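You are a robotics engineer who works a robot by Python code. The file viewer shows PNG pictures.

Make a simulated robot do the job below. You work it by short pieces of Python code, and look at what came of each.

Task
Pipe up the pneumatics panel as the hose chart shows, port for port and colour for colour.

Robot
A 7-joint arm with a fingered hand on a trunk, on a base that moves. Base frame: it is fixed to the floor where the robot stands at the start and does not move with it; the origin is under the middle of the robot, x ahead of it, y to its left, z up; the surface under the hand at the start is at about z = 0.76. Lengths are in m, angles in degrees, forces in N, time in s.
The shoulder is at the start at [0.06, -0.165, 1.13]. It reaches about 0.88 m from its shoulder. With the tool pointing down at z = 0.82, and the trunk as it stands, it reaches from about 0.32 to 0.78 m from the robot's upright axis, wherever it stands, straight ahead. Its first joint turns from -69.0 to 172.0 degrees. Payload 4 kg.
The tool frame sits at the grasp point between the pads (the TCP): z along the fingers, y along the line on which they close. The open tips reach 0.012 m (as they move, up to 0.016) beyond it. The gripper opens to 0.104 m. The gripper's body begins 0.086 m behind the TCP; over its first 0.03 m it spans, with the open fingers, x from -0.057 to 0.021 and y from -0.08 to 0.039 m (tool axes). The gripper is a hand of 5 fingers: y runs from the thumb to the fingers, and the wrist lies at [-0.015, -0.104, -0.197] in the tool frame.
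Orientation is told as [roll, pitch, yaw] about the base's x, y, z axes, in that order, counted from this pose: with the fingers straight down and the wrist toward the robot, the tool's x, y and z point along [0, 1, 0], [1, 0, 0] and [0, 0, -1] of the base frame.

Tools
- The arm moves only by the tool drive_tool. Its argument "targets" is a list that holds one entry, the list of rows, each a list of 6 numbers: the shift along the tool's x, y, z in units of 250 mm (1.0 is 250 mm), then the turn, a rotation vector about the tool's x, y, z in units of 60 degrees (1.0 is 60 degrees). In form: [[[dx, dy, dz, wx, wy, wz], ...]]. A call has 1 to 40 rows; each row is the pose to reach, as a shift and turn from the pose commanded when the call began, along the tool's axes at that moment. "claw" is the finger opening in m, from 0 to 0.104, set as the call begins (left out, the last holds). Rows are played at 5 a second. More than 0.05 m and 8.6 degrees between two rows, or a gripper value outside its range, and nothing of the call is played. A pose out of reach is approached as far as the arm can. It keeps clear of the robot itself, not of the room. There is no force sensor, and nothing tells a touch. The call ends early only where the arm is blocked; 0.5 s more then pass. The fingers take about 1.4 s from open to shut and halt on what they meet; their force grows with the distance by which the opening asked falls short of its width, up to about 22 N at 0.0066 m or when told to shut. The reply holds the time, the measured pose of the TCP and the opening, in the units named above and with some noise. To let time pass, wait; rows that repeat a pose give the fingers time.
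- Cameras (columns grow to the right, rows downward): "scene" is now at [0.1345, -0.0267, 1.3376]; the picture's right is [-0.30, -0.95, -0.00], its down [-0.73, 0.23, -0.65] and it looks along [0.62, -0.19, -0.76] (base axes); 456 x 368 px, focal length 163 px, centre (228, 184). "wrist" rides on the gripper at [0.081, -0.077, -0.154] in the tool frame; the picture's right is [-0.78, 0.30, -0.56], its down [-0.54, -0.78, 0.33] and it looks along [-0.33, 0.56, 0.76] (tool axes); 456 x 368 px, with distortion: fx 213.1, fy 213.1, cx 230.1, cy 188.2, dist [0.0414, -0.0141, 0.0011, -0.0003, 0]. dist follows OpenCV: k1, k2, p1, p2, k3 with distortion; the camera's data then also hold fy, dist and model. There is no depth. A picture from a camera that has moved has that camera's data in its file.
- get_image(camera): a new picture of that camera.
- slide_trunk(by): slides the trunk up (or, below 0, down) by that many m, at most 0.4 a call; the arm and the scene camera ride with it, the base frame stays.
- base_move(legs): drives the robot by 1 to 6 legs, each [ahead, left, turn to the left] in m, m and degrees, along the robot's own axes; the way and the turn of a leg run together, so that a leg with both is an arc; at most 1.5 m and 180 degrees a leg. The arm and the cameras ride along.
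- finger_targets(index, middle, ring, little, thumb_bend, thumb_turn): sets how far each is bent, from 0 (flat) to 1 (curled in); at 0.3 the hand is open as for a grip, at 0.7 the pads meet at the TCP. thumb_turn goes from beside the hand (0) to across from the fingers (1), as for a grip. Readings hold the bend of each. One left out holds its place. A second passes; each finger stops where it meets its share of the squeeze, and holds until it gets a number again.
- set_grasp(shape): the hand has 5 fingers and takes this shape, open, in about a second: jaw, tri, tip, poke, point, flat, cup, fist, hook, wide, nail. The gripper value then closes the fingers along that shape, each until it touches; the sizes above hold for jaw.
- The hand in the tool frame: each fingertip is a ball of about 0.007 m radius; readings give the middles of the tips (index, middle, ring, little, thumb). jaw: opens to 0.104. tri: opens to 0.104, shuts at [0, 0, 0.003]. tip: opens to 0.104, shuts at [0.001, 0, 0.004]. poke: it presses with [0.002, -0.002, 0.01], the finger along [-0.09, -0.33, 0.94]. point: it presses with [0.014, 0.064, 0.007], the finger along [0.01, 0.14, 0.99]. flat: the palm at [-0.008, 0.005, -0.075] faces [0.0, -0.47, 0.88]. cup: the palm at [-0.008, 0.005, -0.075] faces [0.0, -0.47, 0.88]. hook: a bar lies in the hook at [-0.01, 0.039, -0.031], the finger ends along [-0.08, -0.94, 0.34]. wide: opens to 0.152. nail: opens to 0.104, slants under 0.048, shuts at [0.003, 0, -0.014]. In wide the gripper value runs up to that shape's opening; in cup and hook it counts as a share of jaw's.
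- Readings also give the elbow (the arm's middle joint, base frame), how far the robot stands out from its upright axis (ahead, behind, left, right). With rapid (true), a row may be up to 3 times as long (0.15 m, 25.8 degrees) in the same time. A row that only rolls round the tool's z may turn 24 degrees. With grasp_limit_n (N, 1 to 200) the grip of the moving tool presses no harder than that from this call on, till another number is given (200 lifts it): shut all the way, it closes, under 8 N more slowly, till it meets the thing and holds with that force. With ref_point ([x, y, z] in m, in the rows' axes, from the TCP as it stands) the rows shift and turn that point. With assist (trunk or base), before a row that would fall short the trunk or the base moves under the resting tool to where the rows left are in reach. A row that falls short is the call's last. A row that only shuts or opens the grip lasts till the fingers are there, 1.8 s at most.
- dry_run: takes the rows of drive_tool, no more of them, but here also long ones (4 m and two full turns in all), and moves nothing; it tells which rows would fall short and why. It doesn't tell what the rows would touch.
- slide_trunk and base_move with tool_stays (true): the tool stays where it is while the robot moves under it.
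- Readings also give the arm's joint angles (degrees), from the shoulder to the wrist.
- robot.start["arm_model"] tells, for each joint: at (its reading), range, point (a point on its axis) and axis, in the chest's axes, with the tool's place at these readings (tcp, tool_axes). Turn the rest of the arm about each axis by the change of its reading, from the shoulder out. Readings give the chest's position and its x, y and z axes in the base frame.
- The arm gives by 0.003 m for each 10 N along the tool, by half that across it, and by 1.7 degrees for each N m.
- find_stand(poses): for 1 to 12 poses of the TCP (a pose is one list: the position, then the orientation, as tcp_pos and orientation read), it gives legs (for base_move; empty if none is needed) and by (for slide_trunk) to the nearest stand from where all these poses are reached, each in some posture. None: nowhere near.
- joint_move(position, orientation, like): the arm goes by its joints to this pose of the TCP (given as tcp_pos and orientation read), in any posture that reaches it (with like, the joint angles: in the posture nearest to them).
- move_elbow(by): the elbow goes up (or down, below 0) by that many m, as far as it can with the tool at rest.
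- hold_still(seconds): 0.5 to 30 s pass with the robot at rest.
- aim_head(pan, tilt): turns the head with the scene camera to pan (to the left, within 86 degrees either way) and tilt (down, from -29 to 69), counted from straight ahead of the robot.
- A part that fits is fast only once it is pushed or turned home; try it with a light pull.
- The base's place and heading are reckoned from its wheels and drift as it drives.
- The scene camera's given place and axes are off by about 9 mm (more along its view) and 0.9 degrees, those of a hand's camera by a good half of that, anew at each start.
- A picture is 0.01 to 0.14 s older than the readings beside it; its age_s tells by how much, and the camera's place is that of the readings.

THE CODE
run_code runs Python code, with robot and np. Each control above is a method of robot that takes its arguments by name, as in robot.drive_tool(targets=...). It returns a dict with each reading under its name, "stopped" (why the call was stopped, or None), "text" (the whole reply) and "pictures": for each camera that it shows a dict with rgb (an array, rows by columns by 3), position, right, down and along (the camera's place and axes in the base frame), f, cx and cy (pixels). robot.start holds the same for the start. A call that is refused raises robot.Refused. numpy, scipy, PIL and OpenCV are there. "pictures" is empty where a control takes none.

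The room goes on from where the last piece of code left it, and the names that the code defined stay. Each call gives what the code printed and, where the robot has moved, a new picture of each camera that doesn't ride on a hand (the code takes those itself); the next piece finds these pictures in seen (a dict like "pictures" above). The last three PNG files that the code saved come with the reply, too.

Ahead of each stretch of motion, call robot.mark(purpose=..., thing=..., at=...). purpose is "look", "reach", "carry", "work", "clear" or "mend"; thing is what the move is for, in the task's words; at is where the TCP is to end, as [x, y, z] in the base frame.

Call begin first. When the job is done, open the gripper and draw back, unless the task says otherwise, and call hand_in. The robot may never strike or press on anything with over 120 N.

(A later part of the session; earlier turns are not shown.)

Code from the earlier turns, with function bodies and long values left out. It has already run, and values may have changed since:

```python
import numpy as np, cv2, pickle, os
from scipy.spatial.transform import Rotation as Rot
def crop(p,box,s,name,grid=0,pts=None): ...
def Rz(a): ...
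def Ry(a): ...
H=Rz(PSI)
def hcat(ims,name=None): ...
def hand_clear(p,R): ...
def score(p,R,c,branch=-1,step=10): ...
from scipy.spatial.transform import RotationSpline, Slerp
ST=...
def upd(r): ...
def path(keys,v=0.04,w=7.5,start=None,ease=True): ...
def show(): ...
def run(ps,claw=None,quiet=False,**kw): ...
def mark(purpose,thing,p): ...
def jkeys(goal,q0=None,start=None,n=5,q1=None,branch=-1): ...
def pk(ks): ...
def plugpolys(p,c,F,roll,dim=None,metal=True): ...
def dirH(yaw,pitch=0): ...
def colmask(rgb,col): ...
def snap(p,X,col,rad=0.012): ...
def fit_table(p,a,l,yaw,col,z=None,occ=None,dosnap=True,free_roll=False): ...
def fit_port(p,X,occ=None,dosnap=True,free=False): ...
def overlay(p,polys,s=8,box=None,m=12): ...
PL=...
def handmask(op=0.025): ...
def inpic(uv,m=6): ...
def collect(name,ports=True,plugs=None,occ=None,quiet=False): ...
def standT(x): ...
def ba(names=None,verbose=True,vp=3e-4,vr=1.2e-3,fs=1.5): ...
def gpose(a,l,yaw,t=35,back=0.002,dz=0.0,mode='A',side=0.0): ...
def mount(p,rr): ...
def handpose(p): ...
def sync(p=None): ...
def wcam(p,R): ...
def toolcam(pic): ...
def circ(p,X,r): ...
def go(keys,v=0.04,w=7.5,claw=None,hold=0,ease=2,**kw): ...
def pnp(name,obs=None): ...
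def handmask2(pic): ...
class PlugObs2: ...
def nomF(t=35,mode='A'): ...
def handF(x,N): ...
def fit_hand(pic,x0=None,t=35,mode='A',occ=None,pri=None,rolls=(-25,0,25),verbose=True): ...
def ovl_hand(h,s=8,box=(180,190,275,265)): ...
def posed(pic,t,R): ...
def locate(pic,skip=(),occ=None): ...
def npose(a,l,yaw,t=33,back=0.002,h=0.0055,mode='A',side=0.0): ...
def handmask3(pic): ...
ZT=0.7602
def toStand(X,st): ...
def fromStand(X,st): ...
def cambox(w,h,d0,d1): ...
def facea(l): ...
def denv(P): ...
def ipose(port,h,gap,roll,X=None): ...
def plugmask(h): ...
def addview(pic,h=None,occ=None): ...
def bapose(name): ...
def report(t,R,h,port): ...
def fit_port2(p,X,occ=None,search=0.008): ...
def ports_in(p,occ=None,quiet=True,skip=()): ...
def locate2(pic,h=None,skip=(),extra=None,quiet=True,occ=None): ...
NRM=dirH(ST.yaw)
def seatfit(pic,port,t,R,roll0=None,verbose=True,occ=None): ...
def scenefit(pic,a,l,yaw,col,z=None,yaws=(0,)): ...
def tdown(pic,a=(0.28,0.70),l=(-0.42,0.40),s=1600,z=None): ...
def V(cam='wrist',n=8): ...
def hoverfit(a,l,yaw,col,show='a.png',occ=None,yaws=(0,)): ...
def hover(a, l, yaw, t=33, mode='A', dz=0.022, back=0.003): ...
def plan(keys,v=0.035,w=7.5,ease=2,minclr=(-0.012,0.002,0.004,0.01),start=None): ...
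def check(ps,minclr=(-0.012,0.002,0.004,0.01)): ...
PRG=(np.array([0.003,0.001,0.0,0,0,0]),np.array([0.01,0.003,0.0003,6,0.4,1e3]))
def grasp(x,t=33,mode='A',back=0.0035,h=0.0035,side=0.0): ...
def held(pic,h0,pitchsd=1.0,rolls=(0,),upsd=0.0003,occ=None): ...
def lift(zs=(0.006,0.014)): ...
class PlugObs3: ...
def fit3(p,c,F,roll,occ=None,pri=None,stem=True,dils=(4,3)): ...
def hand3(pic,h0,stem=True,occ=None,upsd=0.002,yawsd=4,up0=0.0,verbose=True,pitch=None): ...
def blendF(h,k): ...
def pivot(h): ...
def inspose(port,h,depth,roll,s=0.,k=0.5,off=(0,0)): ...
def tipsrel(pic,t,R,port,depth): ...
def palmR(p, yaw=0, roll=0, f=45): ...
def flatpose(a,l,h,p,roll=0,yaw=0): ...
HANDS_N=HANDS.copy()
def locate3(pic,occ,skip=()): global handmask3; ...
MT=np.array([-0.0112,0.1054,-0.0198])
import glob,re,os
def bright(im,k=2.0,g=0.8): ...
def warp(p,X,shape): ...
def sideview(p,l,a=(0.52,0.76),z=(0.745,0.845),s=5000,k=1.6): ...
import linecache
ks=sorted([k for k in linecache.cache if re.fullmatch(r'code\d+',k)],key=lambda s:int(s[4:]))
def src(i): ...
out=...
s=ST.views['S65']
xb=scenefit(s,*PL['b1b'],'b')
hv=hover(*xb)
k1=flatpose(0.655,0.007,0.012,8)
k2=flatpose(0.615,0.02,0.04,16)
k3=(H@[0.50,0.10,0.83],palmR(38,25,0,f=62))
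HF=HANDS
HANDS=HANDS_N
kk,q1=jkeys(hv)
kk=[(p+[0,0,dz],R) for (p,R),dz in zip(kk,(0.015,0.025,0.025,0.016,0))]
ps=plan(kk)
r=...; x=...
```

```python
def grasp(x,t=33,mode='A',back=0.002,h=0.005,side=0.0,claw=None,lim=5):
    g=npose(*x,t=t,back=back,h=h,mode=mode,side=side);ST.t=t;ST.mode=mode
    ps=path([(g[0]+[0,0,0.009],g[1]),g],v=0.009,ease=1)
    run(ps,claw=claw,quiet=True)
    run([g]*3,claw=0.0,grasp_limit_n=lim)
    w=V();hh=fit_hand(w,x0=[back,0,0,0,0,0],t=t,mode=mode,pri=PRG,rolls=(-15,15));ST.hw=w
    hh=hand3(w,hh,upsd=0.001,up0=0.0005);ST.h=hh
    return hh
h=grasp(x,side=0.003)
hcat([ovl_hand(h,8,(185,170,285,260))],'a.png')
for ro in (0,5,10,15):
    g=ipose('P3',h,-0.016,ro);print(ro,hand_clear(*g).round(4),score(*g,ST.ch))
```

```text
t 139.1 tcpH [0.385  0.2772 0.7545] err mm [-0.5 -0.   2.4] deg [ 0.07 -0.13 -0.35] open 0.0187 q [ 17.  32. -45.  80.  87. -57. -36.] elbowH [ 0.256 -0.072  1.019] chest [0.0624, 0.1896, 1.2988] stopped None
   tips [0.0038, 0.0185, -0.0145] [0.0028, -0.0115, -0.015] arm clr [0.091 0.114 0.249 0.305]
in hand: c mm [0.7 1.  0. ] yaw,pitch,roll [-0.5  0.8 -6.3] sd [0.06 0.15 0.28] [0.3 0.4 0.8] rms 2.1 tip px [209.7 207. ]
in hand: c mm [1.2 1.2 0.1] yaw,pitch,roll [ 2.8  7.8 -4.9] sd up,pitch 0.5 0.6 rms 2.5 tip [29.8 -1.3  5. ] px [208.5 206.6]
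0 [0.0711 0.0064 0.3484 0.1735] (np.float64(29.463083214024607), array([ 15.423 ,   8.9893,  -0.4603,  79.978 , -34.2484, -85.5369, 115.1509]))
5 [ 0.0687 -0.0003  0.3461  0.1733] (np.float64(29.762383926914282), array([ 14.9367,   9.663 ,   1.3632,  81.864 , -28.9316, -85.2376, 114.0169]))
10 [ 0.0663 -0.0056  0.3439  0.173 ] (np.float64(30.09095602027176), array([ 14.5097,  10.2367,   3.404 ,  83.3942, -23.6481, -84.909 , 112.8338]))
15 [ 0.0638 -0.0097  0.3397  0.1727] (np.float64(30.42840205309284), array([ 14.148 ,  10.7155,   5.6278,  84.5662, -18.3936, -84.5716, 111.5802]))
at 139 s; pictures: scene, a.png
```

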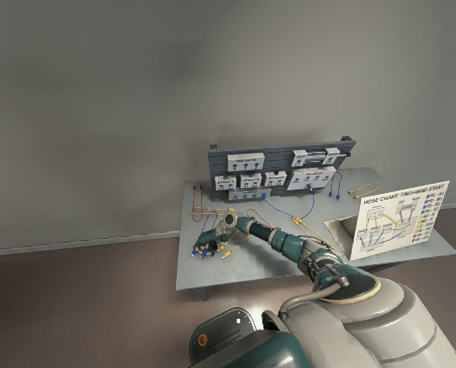

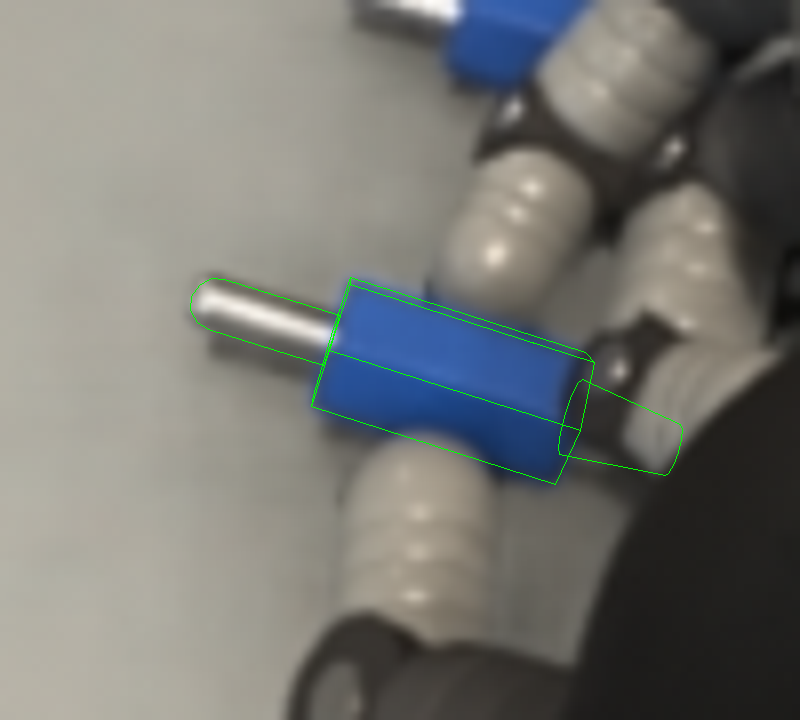

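```python
def sph(p,R,n=3):
    P=(HANDS[:,:3]@R.T+p)@H;d=denv(P)[1]-HANDS[:,3];i=np.argsort(d)[:n];return [(int(k),round(d[k]*1000,1)) for k in i]
hm=dict(h);hm['x']=h['x'].copy();hm['x'][4]=4;hm['F']=handF(hm['x'],h['N']);hm['tip']=hm['c']+hm['F'][:,0]*0.028
for ro in(-5,0,3):print(ro,sph(*ipose('P3',hm,-0.016,ro)))
def carry(port,h,roll,gap=0.009,zs=(0.006,0.014),dz=(0.035,0.04,0.025,0.008),back=(0,0.005,0.02,0.018),mids=None,minclr=(-0.012,0.002,0.004,0.01)):
    sync(ST.hw);ST.cp=ST.cp-[0,0,0.002]
    L=lift(zs);g=ipose(port,h,gap,roll)
    kk,q1=jkeys(g,start=L[-1]) if mids is None else (list(mids)+[g],None)
    if mids is None:kk=[(p+[0,0,z]-NRM*b,R) for (p,R),z,b in zip(kk[:-1],dz,back)]+[g]
    pk(kk)
    return check(L+path(kk,v=0.03,w=7.8,ease=2,start=L[-1]),minclr)
ps=carry('P3',hm,0)
```

```text
-5 [(8, np.float64(7.4)), (6, np.float64(8.2)), (1, np.float64(9.0))]
0 [(8, np.float64(7.4)), (6, np.float64(7.4)), (1, np.float64(7.4))]
3 [(18, np.float64(4.3)), (1, np.float64(6.6)), (6, np.float64(7.2))]
    [0.426 0.266 0.792] x [-0.61  0.64  0.48] z [-0.54  0.11 -0.83]
    [0.476 0.241 0.794] x [-0.2   0.93  0.31] z [-0.48  0.18 -0.86]
    [0.523 0.192 0.784] x [0.37 0.91 0.17] z [-0.27  0.28 -0.92]
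    [0.574 0.114 0.788] x [0.82 0.52 0.22] z [ 0.1   0.26 -0.96]
    [0.607 0.012 0.82 ] x [ 0.87 -0.02  0.48] z [ 0.48 -0.02 -0.87]
rows 28 hand [0.004 0.009 0.34  0.209] [ 0 27 27 27] arm [0.095 0.078 0.228 0.268] [ 0 27  7 27] margin 21.0 q [ 15.  29. -27.  87. -13. -94. 139.] elbow [ 0.24 -0.07  1.01]
at 139 s; pictures: scene
```

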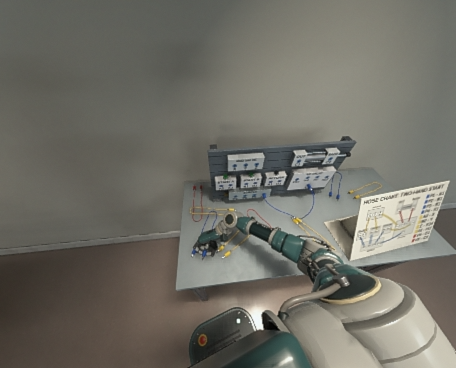

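```python
def yawof(R):
    d=H.T@(R@nomF(33)[:,0]);return np.degrees(np.arctan2(d[1],d[0]))
def turnkeys(s0,g,y0,y1,fr=(0.25,0.5,0.75),zmin=0.83,back=0.03,lead=1.0,bow=(0,0)):
    """keys between two poses: an even turn about the vertical, the rest of the turn blended in"""
    A=Rz(-y0)@s0[1];B=Rz(-y1)@g[1];sl=Slerp([0,1],Rot.from_matrix([A,B]));ks=[]
    e=g[0]-NRM*back
    for f in fr:
        u=min(1,f*lead/fr[-1]*0.9);p=s0[0]+(e-s0[0])*u+H@[bow[0],bow[1],0]*np.sin(np.pi*f)
        p[2]=max(p[2],zmin if f>0.3 else (zmin*2+s0[0][2])/3)
        ks.append((p,Rz(y0+(y1-y0)*f)@sl(f).as_matrix()))
    return ks
def carry(port,h,roll,gap=0.009,zs=(0.006,0.014),y0=None,minclr=(-0.012,0.002,0.004,0.01),**kw):
    sync(ST.hw);ST.cp=ST.cp-[0,0,0.002]
    L=lift(zs);g=ipose(port,h,gap,roll)
    if y0 is None:y0=yawof(ST.cR);y0=y0+360 if y0<-100 else y0
    kk=turnkeys(L[-1],g,y0,ST.yaw,**kw)+[g];pk(kk)
    return check(L+path(kk,v=0.03,w=7.9,ease=2,start=L[-1]),minclr)
ps=carry('P3',hm,0,zmin=0.825)
if ST.ok:
    mark('carry','blue hose plug to port P3',ps[-1][0])
    r=run(ps);w=V();h1=hand3(w,h,upsd=0.001,up0=0.001);t,R=locate2(w,h1);report(t,R,h1,'P3')
    hcat([ovl_hand(h1,7,(160,170,280,275)),crop(w,(0,0,456,368),2,None)],'a.png')
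```

```text
[0.443 0.198 0.805] x [-0.44  0.72  0.53] z [-0.27  0.45 -0.85]
    [0.5   0.118 0.825] x [0.14 0.85 0.51] z [ 0.09  0.51 -0.86]
    [0.558 0.038 0.825] x [0.67 0.55 0.5 ] z [ 0.39  0.32 -0.87]
    [0.607 0.012 0.82 ] x [ 0.87 -0.02  0.48] z [ 0.48 -0.02 -0.87]
rows 27 hand [0.004 0.009 0.299 0.209] [ 0 26 11 26] arm [0.095 0.078 0.224 0.268] [ 0 26  5 26] margin 16.0 q [ 12.  -7.  18.  87. -50. -72. 105.] elbow [0.18 0.12 0.97]
t 144.8 tcpH [0.6068 0.0122 0.8209] err mm [-0.3 -0.   1.1] deg [0.3  0.3  0.22] open 0.0124 q [  9.  12.  -5.  88. -32. -87. 121.] elbowH [0.2   0.011 0.975] chest [0.0628, 0.1898, 1.2985] stopped None
   tips [0.0024, 0.0136, -0.0143] [0.0012, -0.0135, -0.0155] arm clr [0.161 0.081 0.337 0.27 ]
in hand: c mm [ 2.2 -0.1 -0.7] yaw,pitch,roll [13.4 14.6 -0.4] sd up,pitch 0.7 1.2 rms 4.5 tip [28.1  5.8  6.7] px [207.3 213.5]
loc {'B2': 0.6, 'R1': 0.2, 'R2': 0.2, 'P1': 0.1, 'P2': 0.2, 'P3': 0.1, 'b3a': 1.4, 'b3b': 0.9, 'y4a': 4.3, 'y4b': 2.1} camdata-loc [-0.9  0.4 -0.4]
tip-port (in,left,up) mm [-11.6   8.7   4.1] yaw,pitch [10.4 10.5]
at 145 s; pictures: scene, a.png
```

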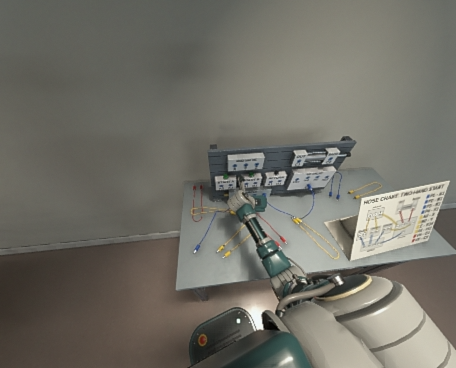

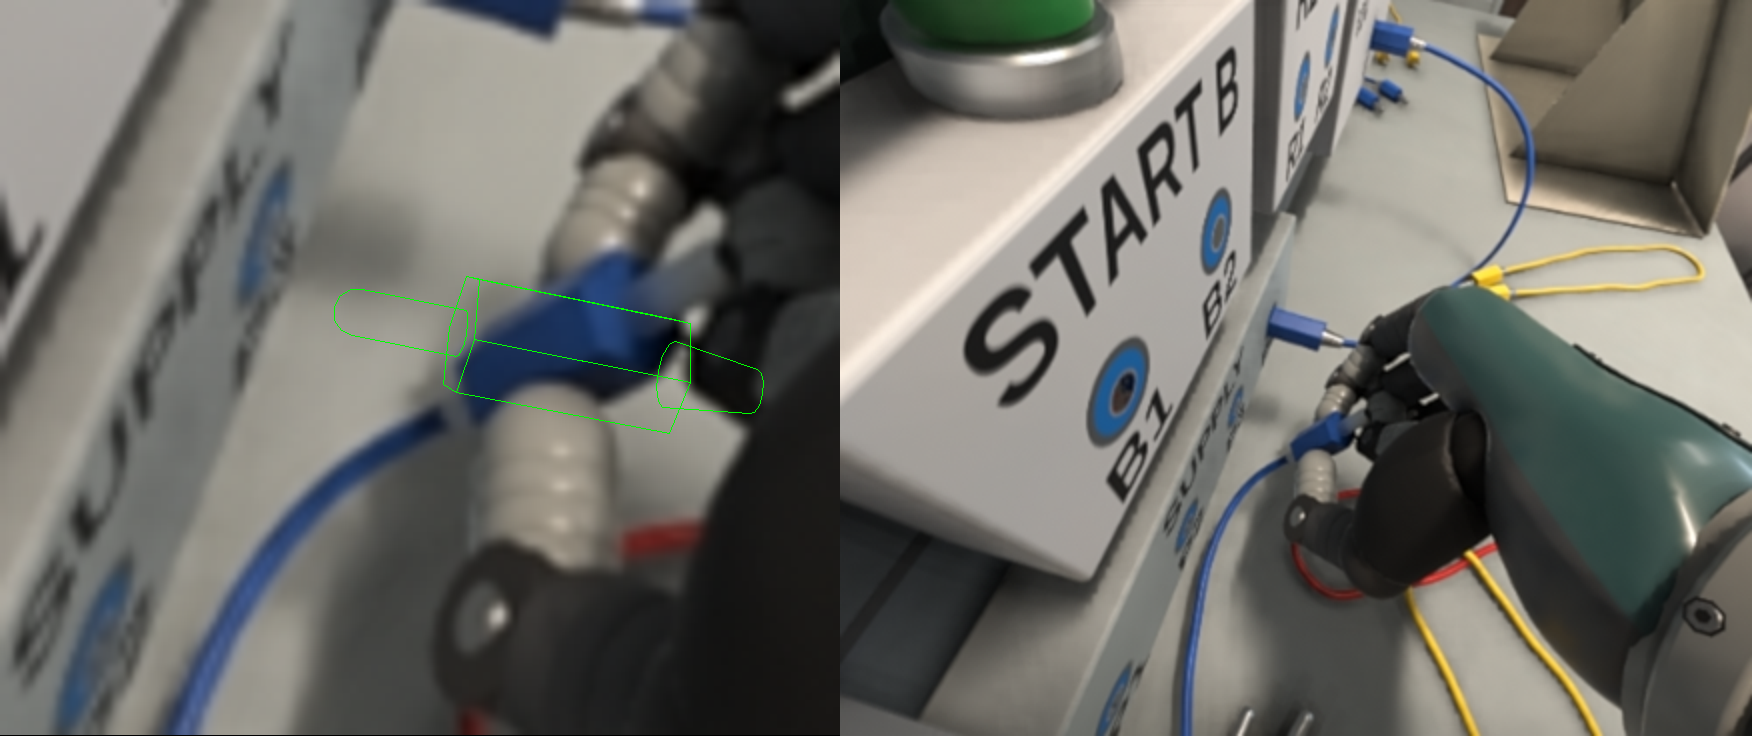

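```python
s=V('scene');tdown(s,a=(0.25,0.72),l=(-0.3,0.42),s=1600).save('a.png')
for a,l in((0.43,0.04),(0.47,0.10),(0.38,0.06),(0.52,0.15)):
    print(a,l,[(y,int(score(*npose(a,l,y),ST.ch)[0])) for y in(-60,-45,-30,-15,0,20,45,90,135,160,180,200,220,240,260)])
```

```text
0.43 0.04 [(-60, 24), (-45, 21), (-30, 18), (-15, 20), (0, 31), (20, 37), (45, 36), (90, 42), (135, 57), (160, 47), (180, 34), (200, 7), (220, -5), (240, 1), (260, 25)]
0.47 0.1 [(-60, 22), (-45, 22), (-30, 19), (-15, 20), (0, 23), (20, 36), (45, 40), (90, 48), (135, 59), (160, 32), (180, -4), (200, -9), (220, -9), (240, -9), (260, -9)]
0.38 0.06 [(-60, 24), (-45, 18), (-30, 19), (-15, 15), (0, 23), (20, -9), (45, 32), (90, 36), (135, 51), (160, 52), (180, 45), (200, 39), (220, 35), (240, 31), (260, 29)]
0.52 0.15 [(-60, 21), (-45, 22), (-30, 21), (-15, 21), (0, 26), (20, 35), (45, 47), (90, 54), (135, 47), (160, -9), (180, -9), (200, -9), (220, -9), (240, -9), (260, -9)]
at 148 s; pictures: a.png
```

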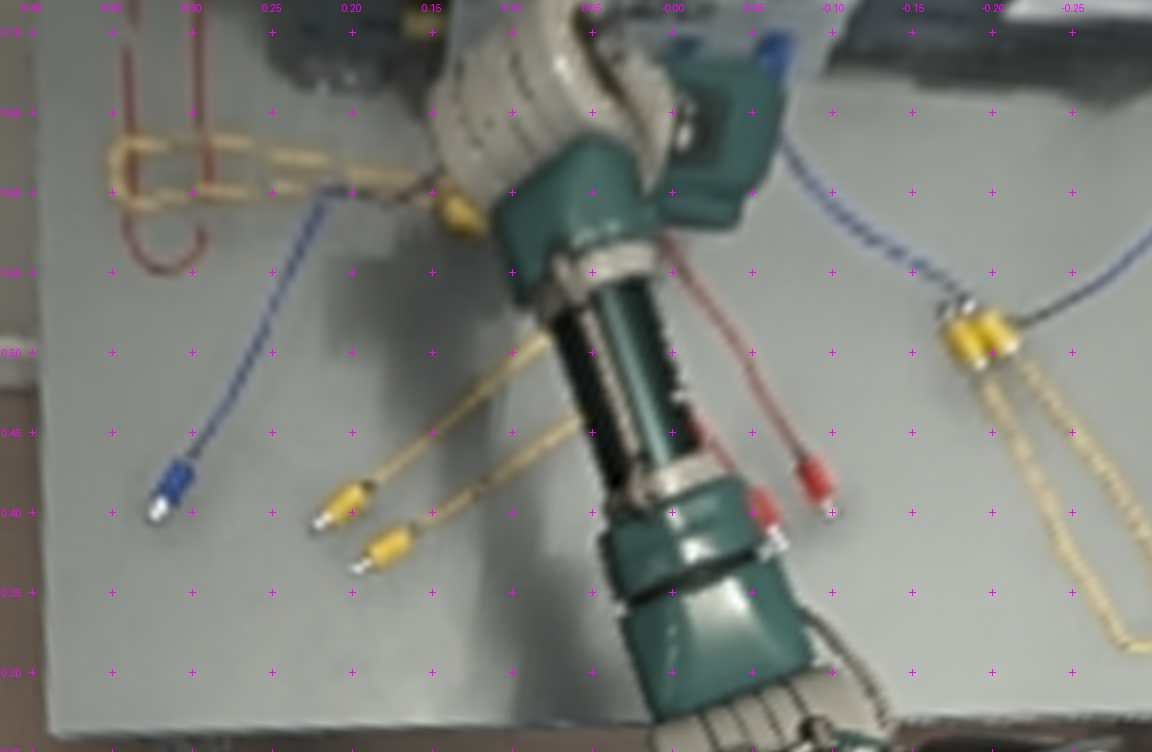

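```python
s=V('scene',24)
hcat([crop(s,(185,198,240,228),14,None),crop(ST.views['S65'],(185,198,240,228),14,None)],'a.png')
w=V('wrist');crop(w,(140,250,300,368),6,'b.png')
```

```text
at 151 s; pictures: a.png, b.png
```

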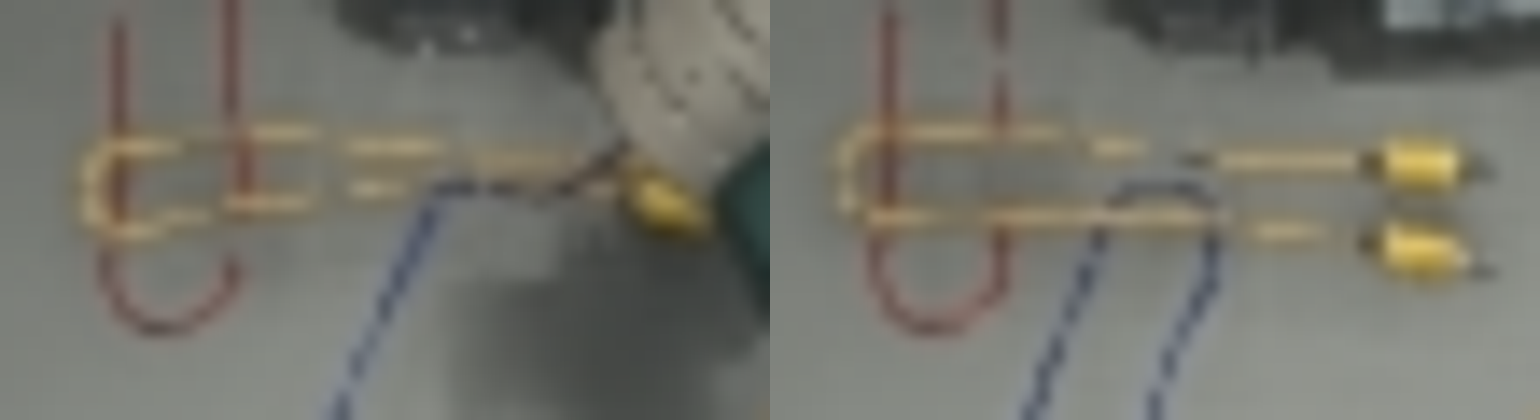

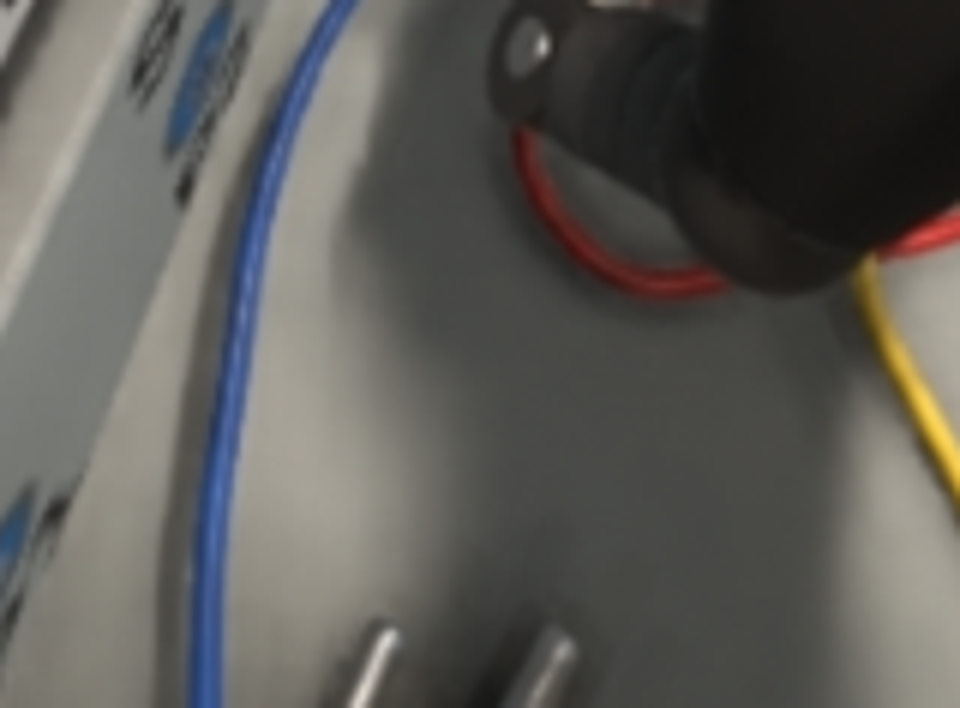

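```python
sync()
def ap(a,l,z,yaw,t=33):
    p,R=npose(a,l,yaw,t,back=0,h=z-ZT);return p,R
for yy in(-60,-50):
    ks=[ap(0.55,0.035,0.835,-12),ap(0.44,0.11,0.83,-35),ap(0.385,0.135,0.82,yy)]
    ks2=[ap(0.385,0.10,0.805,yy),ap(0.395,0.06,0.787,yy)]
    ps=plan(ks+ks2+[ap(0.41,0.03,0.768,yy)],v=0.03)
```

```text
rows 17 hand [0.001 0.026 0.342 0.226] [16  0  0  0] arm [0.092 0.093 0.348 0.283] [15  0  0  0] margin -11.0 q [   4.  -14.   14.   82.  -57. -106.  163.] elbow [0.13 0.15 0.97]
DRY: would fall short: row 9, 10, 11, 12 (row 9: the arm would meet the robot's body; short by 0.019 m and 8.0 degrees; another posture of the arm reaches the last pose; with assist the robot looks for a place from which the rows are in reach)
NOT OK
rows 16 hand [0.001 0.026 0.342 0.226] [15  0  0  0] arm [0.092 0.092 0.348 0.283] [14  0  0  0] margin 0.0 q [  -1.  -10.    6.   86.  -54. -105.  159.] elbow [0.11 0.12 0.96]
DRY: would fall short: row 9, 10 (row 9: the arm would meet the robot's body; short by 0.029 m and 8.0 degrees; another posture of the arm reaches the last pose; with assist the robot looks for a place from which the rows are in reach)
NOT OK
at 151 s; pictures: scene
```

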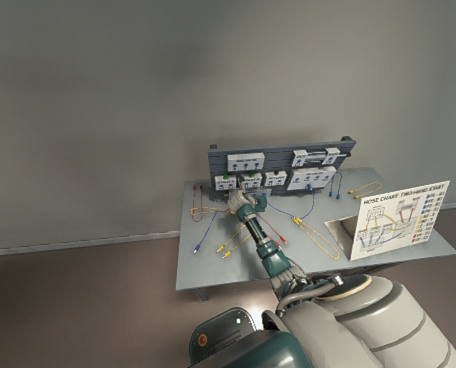

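```python
for yy,(a0,l0) in((-35,(0.35,0.085)),(-45,(0.37,0.09)),(-25,(0.34,0.07)),(-45,(0.39,0.10))):
    ks=[ap(0.55,0.025,0.835,-8),ap(0.44,l0-0.015,0.83,yy*0.6),ap(a0,l0,0.82,yy)]
    ks2=[ap((a0+0.43)/2,(l0+0.025)/2,0.795,yy)]
    print(yy,a0,l0);ps=plan(ks+ks2+[ap(0.43,0.025,0.768,yy)],v=0.03)
```

```text
-35 0.35 0.085
rows 16 hand [0.001 0.024 0.334 0.228] [15  0 15  0] arm [0.092 0.096 0.345 0.286] [14  0  0  0] margin 5.0 q [  -5.   -2.   -3.   90.  -48. -100.  153.] elbow [0.1  0.07 0.96]
-45 0.37 0.09
rows 15 hand [0.001 0.024 0.336 0.229] [14  0  1  0] arm [0.092 0.096 0.345 0.286] [13  0  0  0] margin 1.0 q [  -0.   -5.    1.   85.  -49. -105.  158.] elbow [0.12 0.09 0.96]
-25 0.34 0.07
rows 16 hand [0.001 0.025 0.329 0.228] [15  0 15  0] arm [0.092 0.095 0.346 0.286] [14  0  0  0] margin 11.0 q [ -9.   1.  -6.  94. -47. -95. 149.] elbow [0.08 0.05 0.96]
-45 0.39 0.1
rows 15 hand [0.001 0.024 0.336 0.228] [14  0  1  0] arm [0.092 0.096 0.345 0.286] [13  0  0  0] margin 0.0 q [  -0.   -5.    1.   85.  -49. -105.  158.] elbow [0.12 0.09 0.96]
at 151 s; pictures: scene
```

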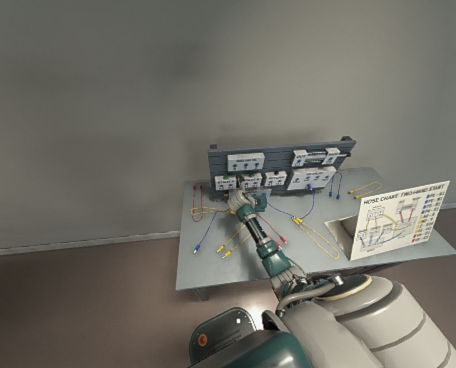

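```python
yy=-42
ks=[ap(0.55,0.025,0.835,-8),ap(0.43,0.07,0.83,yy*0.6),ap(0.355,0.088,0.815,yy),ap(0.38,0.06,0.797,yy),ap(0.415,0.032,0.79,yy)]
ps=plan(ks,v=0.03)
if ST.ok:
    mark('mend','blue hose plug: swing its nose forward again',ps[-1][0])
    r=run(ps,claw=0.0,grasp_limit_n=2)
    w=V();s=V('scene')
    hcat([crop(w,(160,160,300,290),5.6,None),crop(w,(0,0,456,368),2,None)],'a.png');tdown(s,a=(0.25,0.72),l=(-0.3,0.42),s=1300).save('b.png')
```

```text
rows 15 hand [0.023 0.024 0.336 0.228] [14  0  1  0] arm [0.114 0.096 0.345 0.286] [13  0  0  0] margin 2.0 q [  -4.   -5.   -1.   93.  -50. -107.  154.] elbow [0.1  0.09 0.96]
t 153.9 tcpH [0.4222 0.0266 0.7776] err mm [ 2.9 -1.1  0.7] deg [-0.48 -0.24  0.  ] open 0.0133 q [  -4.   -2.   -5.   93.  -47. -109.  157.] elbowH [0.103 0.069 0.961] chest [0.0625, 0.1899, 1.2993] stopped None
   tips [0.0031, 0.0147, -0.0138] [0.003, -0.013, -0.0153] arm clr [0.114 0.178 0.43  0.37 ]
at 154 s; pictures: scene, a.png, b.png
```

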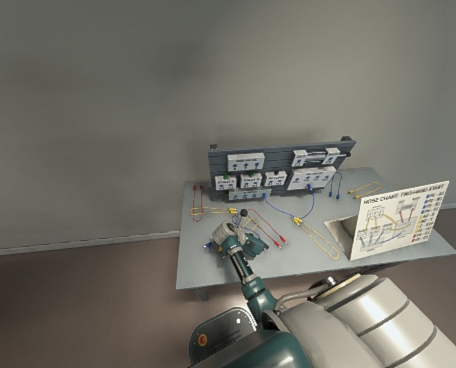

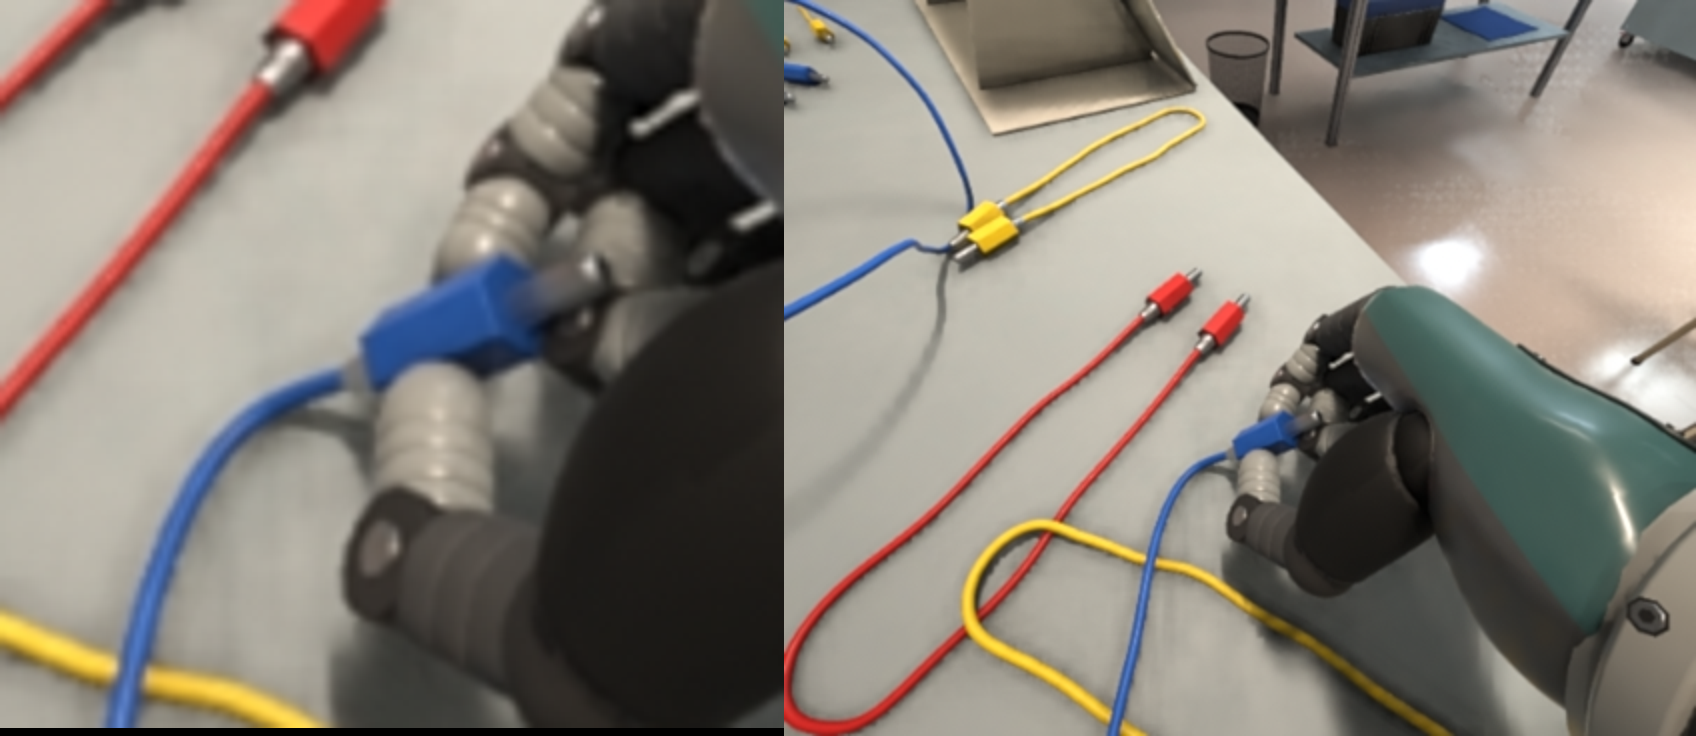

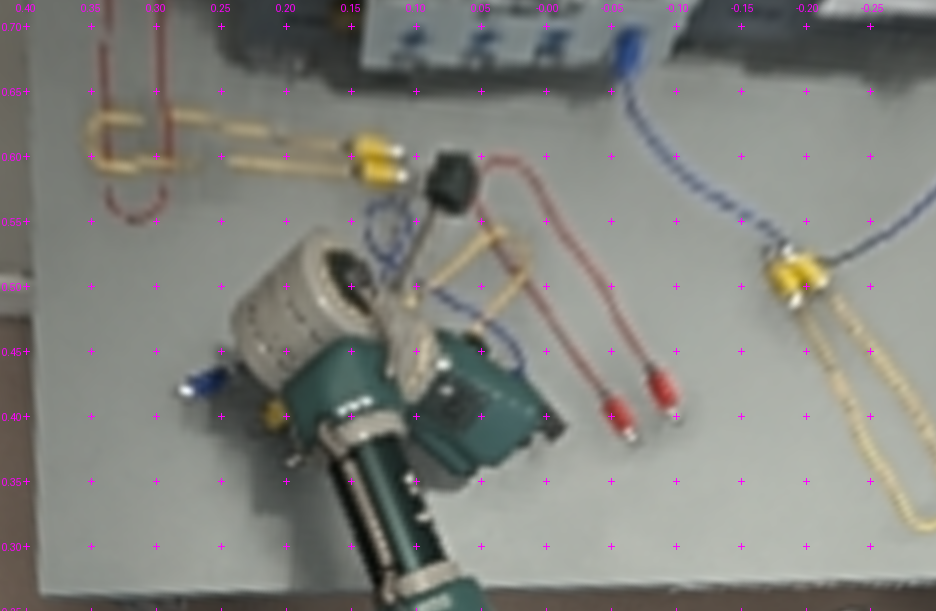

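```python
ft=np.array(w['r']['fingertips']);N=nomF(33);mid=(ft[0]+ft[4])/2;tc=toolcam(w)
best=[]
for pit in(100,115,130,145):
    for ro in(0,30):
        F=N@Ry(-pit)
        c,F2,r2,e,sd,o=fit3(tc,mid+F[:,0]*0.002,F,ro,handmask3(w),lambda c,F:np.array([(N.T@(c-mid))[1]/0.0005,(c-mid)@F[:,2]/0.002]),stem=False,dils=(5,3))
        d=N.T@F2[:,0];best.append((round(e,1),round(np.degrees(np.arctan2(d[2],d[0]))),round(np.degrees(np.arcsin(d[1]))),(F2.T@(c-mid)*1000).round(1),c,F2,r2))
best.sort(key=lambda b:b[0]);[print(b[:4]) for b in best[:4]]
b=best[0];overlay(tc,plugpolys(tc,b[4],b[5],b[6]),8,(200,180,290,260)).save('a.png')
for yy in(-40,-20,0,20,45):
    print(yy,[(t,int(score(*ap(0.41,0.04,0.79,yy,t),ST.ch)[0])) for t in(10,0,-10,-20)])
```

```text
(np.float64(2.1), 129, -8, array([-0.3,  0.5, -0.8]))
(np.float64(2.1), 128, -8, array([-0.4,  0.4, -0.7]))
(np.float64(2.1), 128, -8, array([-0. ,  0.7, -1. ]))
(np.float64(2.1), 129, -8, array([-0.6,  0.2, -0.6]))
-40 [(10, 24), (0, 12), (-10, -9), (-20, 1)]
-20 [(10, 17), (0, 6), (-10, 2), (-20, 9)]
0 [(10, 15), (0, 7), (-10, 10), (-20, 15)]
20 [(10, 27), (0, 20), (-10, 16), (-20, 20)]
45 [(10, 28), (0, 30), (-10, 27), (-20, 21)]
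at 154 s; pictures: a.png
```

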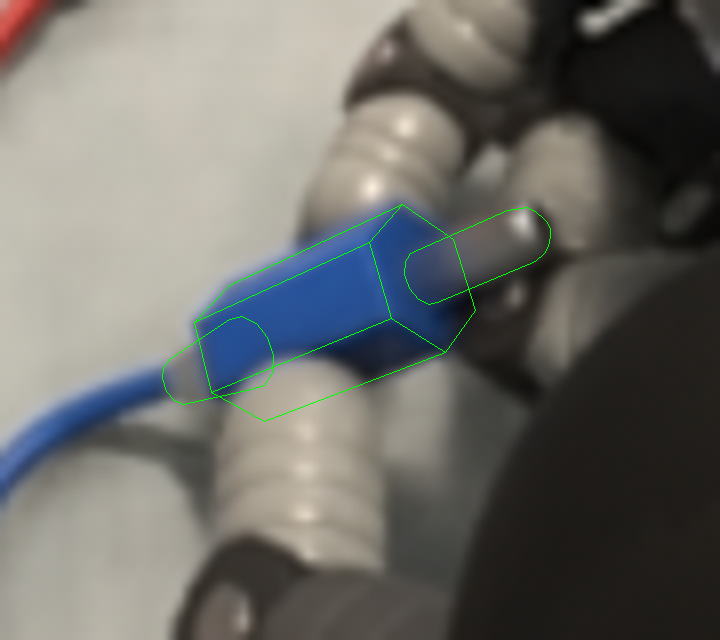

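```python
sync()
k1=[ap(0.39,0.025,0.798,-12,12),ap(0.358,0.02,0.795,8,-16)]
k2=[ap(0.366,0.021,0.786,8,-17),ap(0.376,0.022,0.779,8,-16),ap(0.387,0.024,0.773,8,-13),ap(0.395,0.025,0.770,8,-8)]
ps=path(k1,v=0.03,ease=1)+k2+[k2[-1]]
ps=check(ps)
if ST.ok:
    mark('mend','blue hose plug: lay it flat, nose ahead',ps[-1][0])
    r=run(ps);w=V()
    hcat([crop(w,(160,160,300,290),5.6,None),crop(w,(0,0,456,368),2,None)],'a.png')
```

```text
rows 16 hand [0.008 0.137 0.311 0.328] [14 13  8 13] arm [0.117 0.182 0.372 0.373] [ 0 13  7 13] margin 0.0 q [  -9.    5.   -2.  101.  -31. -105.   93.] elbow [0.09 0.02 0.96]
t 157.6 tcpH [0.3924 0.025  0.7567] err mm [1.3 0.8 0.6] deg [0.08 0.11 0.2 ] open 0.0001 q [  -9.    5.   -2.  101.  -31. -105.   93.] elbowH [0.087 0.025 0.96 ] chest [0.0623, 0.1894, 1.2992] stopped None
   tips [0.0049, 0.0049, -0.0131] [0.0014, -0.007, -0.0146] arm clr [0.135 0.19  0.401 0.381]
at 158 s; pictures: scene, a.png
```

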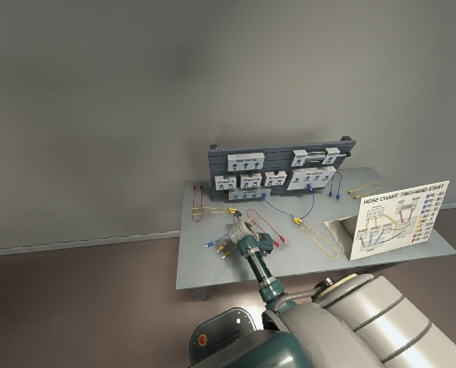

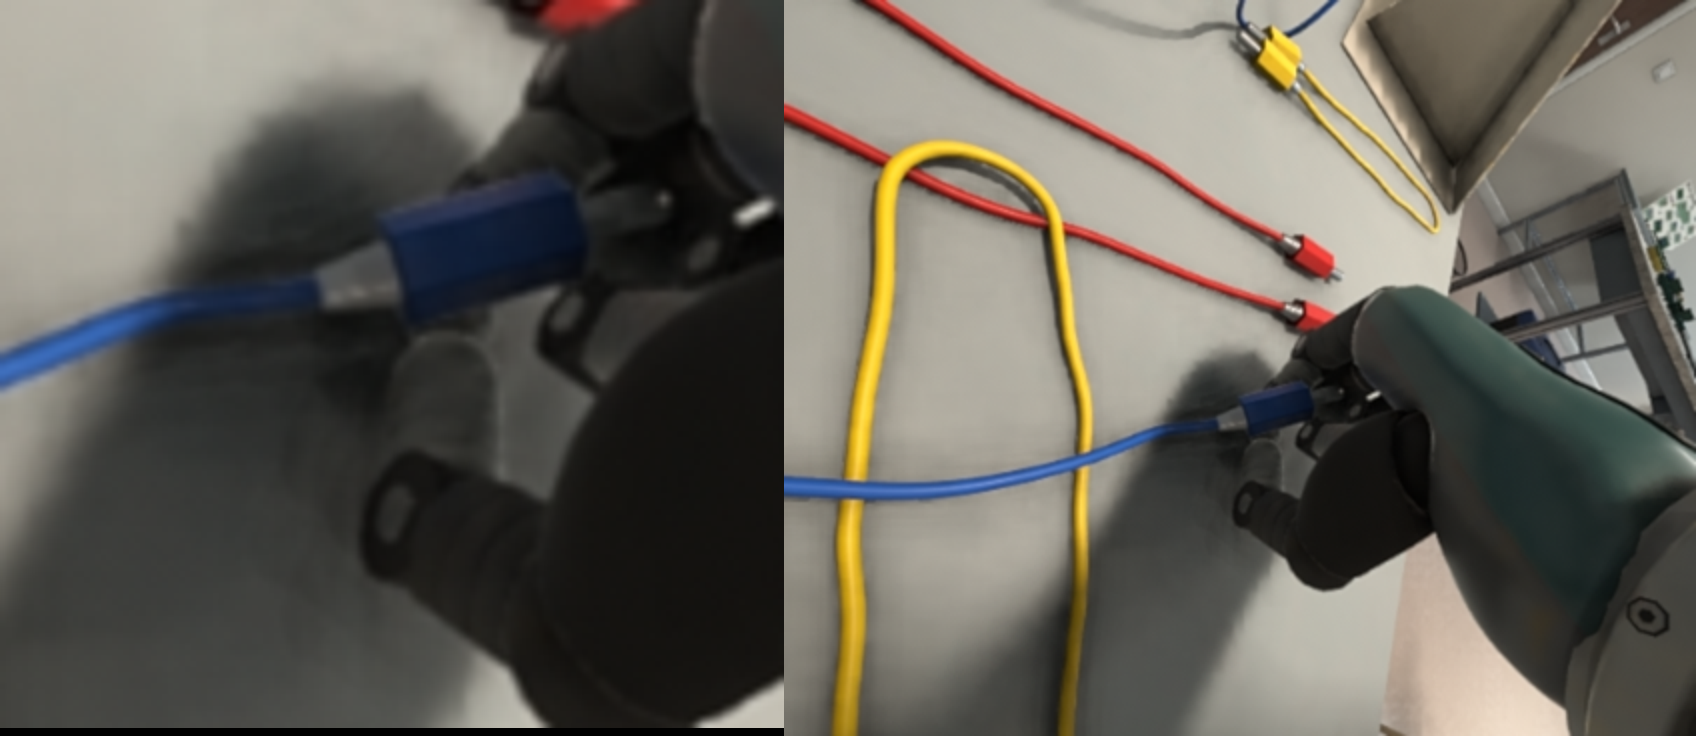

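```python
sync()
ks=[ap(0.393,0.023,0.769,8,-6),ap(0.388,0.019,0.769,8,-3),ap(0.38,0.016,0.770,8,2),ap(0.368,0.014,0.773,8,8),ap(0.356,0.014,0.78,10,14),ap(0.35,0.014,0.792,14,20),ap(0.35,0.014,0.80,18,24),ap(0.35,0.014,0.802,19,25)]
ps=check(ks)
if ST.ok:
    mark('mend','blue hose plug: let it down on the bench',ps[-1][0])
    r=run(ps,claw=0.04,grasp_limit_n=5);w=V();s=V('scene')
    hcat([crop(w,(0,0,456,368),2,None),tdown(s,a=(0.25,0.72),l=(-0.15,0.42),s=1500)],'a.png')
```

```text
rows 8 hand [0.007 0.146 0.302 0.337] [0 0 7 0] arm [0.132 0.198 0.39  0.389] [3 0 7 0] margin 12.0 q [-38.  10.  -4. 121. -38. -69. 116.] elbow [-0.06 -0.05  1.02]
t 160.2 tcpH [0.3538 0.0152 0.7892] err mm [-0.3  0.1  1. ] deg [0.06 0.13 0.  ] open 0.0396 q [-37.  16.  -8. 121. -36. -72. 121.] elbowH [-0.04  -0.078  1.03 ] chest [0.0602, 0.1891, 1.2992] stopped None
   tips [0.0011, 0.0271, -0.0137] [0.001, -0.0274, -0.0151] arm clr [0.145 0.351 0.39  0.543]
at 160 s; pictures: scene, a.png
```

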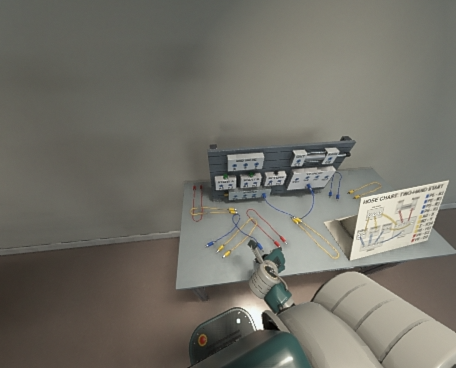

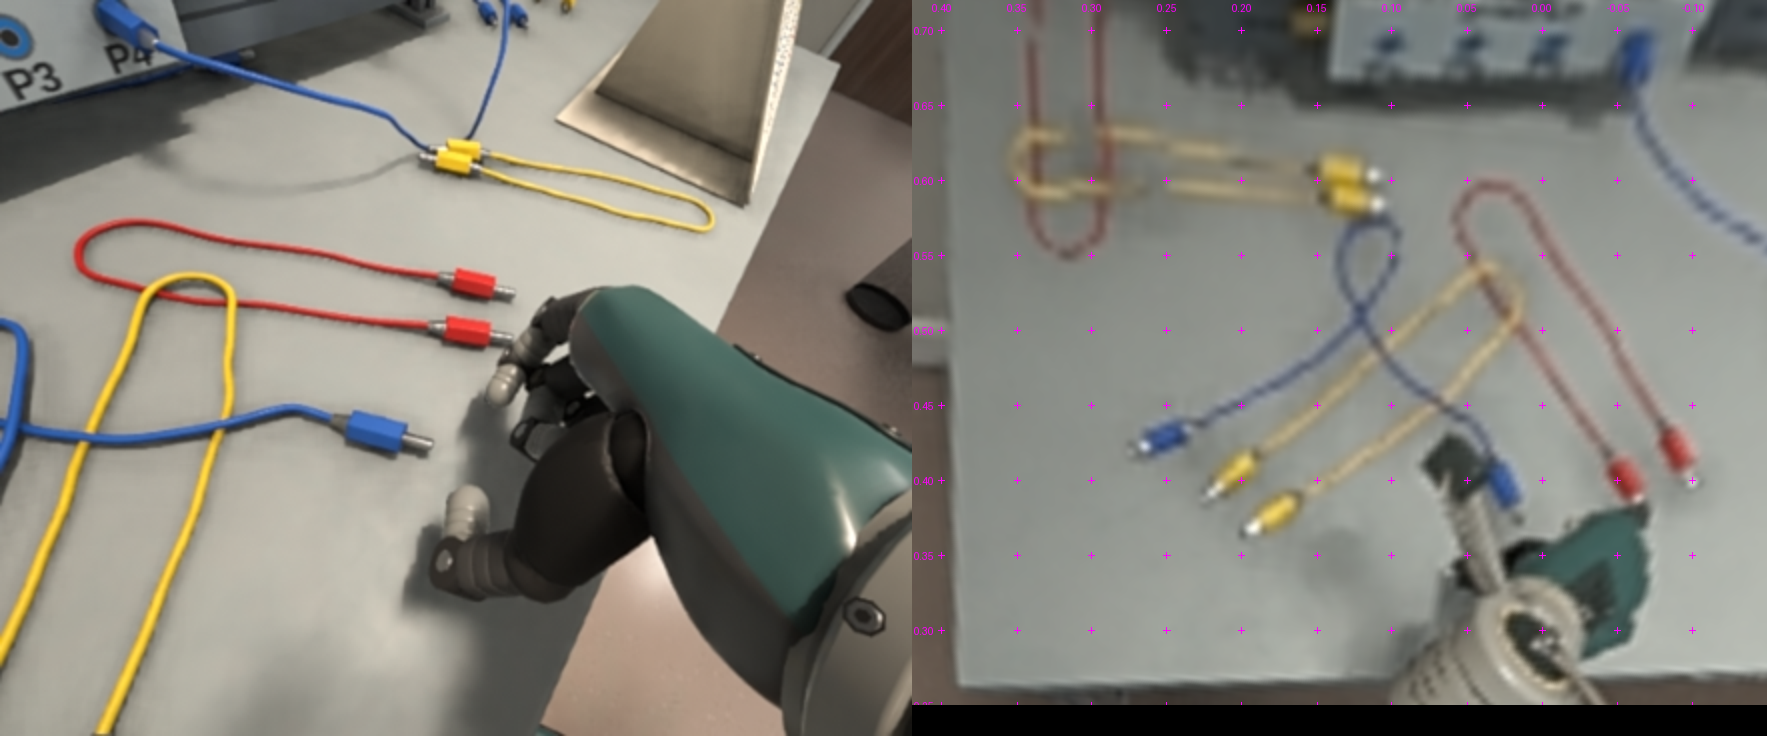

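```python
x1=scenefit(s,0.398,0.026,200,'b');x2=scenefit(s,0.43,0.255,112,'b')
ya=scenefit(s,0.405,0.205,131,'y');yb=scenefit(s,0.379,0.178,125,'y')
ST.moved|={'b1a','b1b','y2a','y2b','r2a','r2b'}
def plugclr(p,R,others):
    """clearance of the hand's spheres (and tips) from plugs that lie on the bench"""
    S=np.vstack([HANDS,[[0.0024,0.02,-0.014,0.007],[0.0024,-0.02,-0.0148,0.007],[0.002,-0.043,-0.023,0.009]]])
    P=S[:,:3]@R.T+p;out=[]
    for a,l,y in others:
        c=H@[a,l,ST.zp];d=dirH(y);u=(P-c)@d;m=[]
        for u0,u1,rr in((-0.011,0.011,0.0072),(0.013,0.026,0.0027),(-0.022,-0.013,0.0035)):
            m.append(np.linalg.norm(P-c-np.clip(u,u0,u1)[:,None]*d,axis=1)-rr-S[:,3])
        m=np.min(m,0);out.append((int(np.argmin(m)),round(m.min()*1000,1)))
    return out
for sd in(0,-0.003):print(plugclr(*npose(*x2,side=sd),[ya,yb]))
sync()
hv=hover(*x2)
ks=[ap(0.375,0.09,0.825,45,30),ap(0.41,0.19,0.82,85),hv]
ps=plan(ks)
if ST.ok:
    mark('reach','blue hose plug',npose(*x2)[0])
    r=run(ps,claw=0.025);x=hoverfit(*x2,'b')
```

```text
scene fit [  0.3966   0.0261 205.2957] rms 2.3
scene fit [  0.4284   0.2511 114.3945] rms 1.8
scene fit [  0.4056   0.203  129.3884] rms 3.2
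scene fit [  0.3785   0.1771 124.1997] rms 3.2
[(22, np.float64(-2.8)), (22, np.float64(29.3))]
[(22, np.float64(-0.9)), (9, np.float64(31.7))]
rows 17 hand [0.023 0.154 0.308 0.339] [16 16  0 16] arm [0.113 0.201 0.2   0.392] [16 16 16 16] margin 20.0 q [ 19.  50. -65.  99.  24. -18.  68.] elbow [ 0.26 -0.16  1.08]
t 164.4 tcpH [0.425  0.2524 0.7775] err mm [ 1.3 -0.   1.4] deg [-0.26  0.1  -0.09] open 0.0253 q [ 18.  50. -64. 100.  24. -19.  67.] elbowH [ 0.256 -0.155  1.077] chest [0.0632, 0.1884, 1.3009] stopped None
   tips [0.0026, 0.0204, -0.0134] [0.0022, -0.0208, -0.0155] arm clr [0.116 0.201 0.2   0.391]
hover fit [  0.4268   0.2508 112.0052  -2.734 ] rms 1.7
at 164 s; pictures: scene, a.png
```

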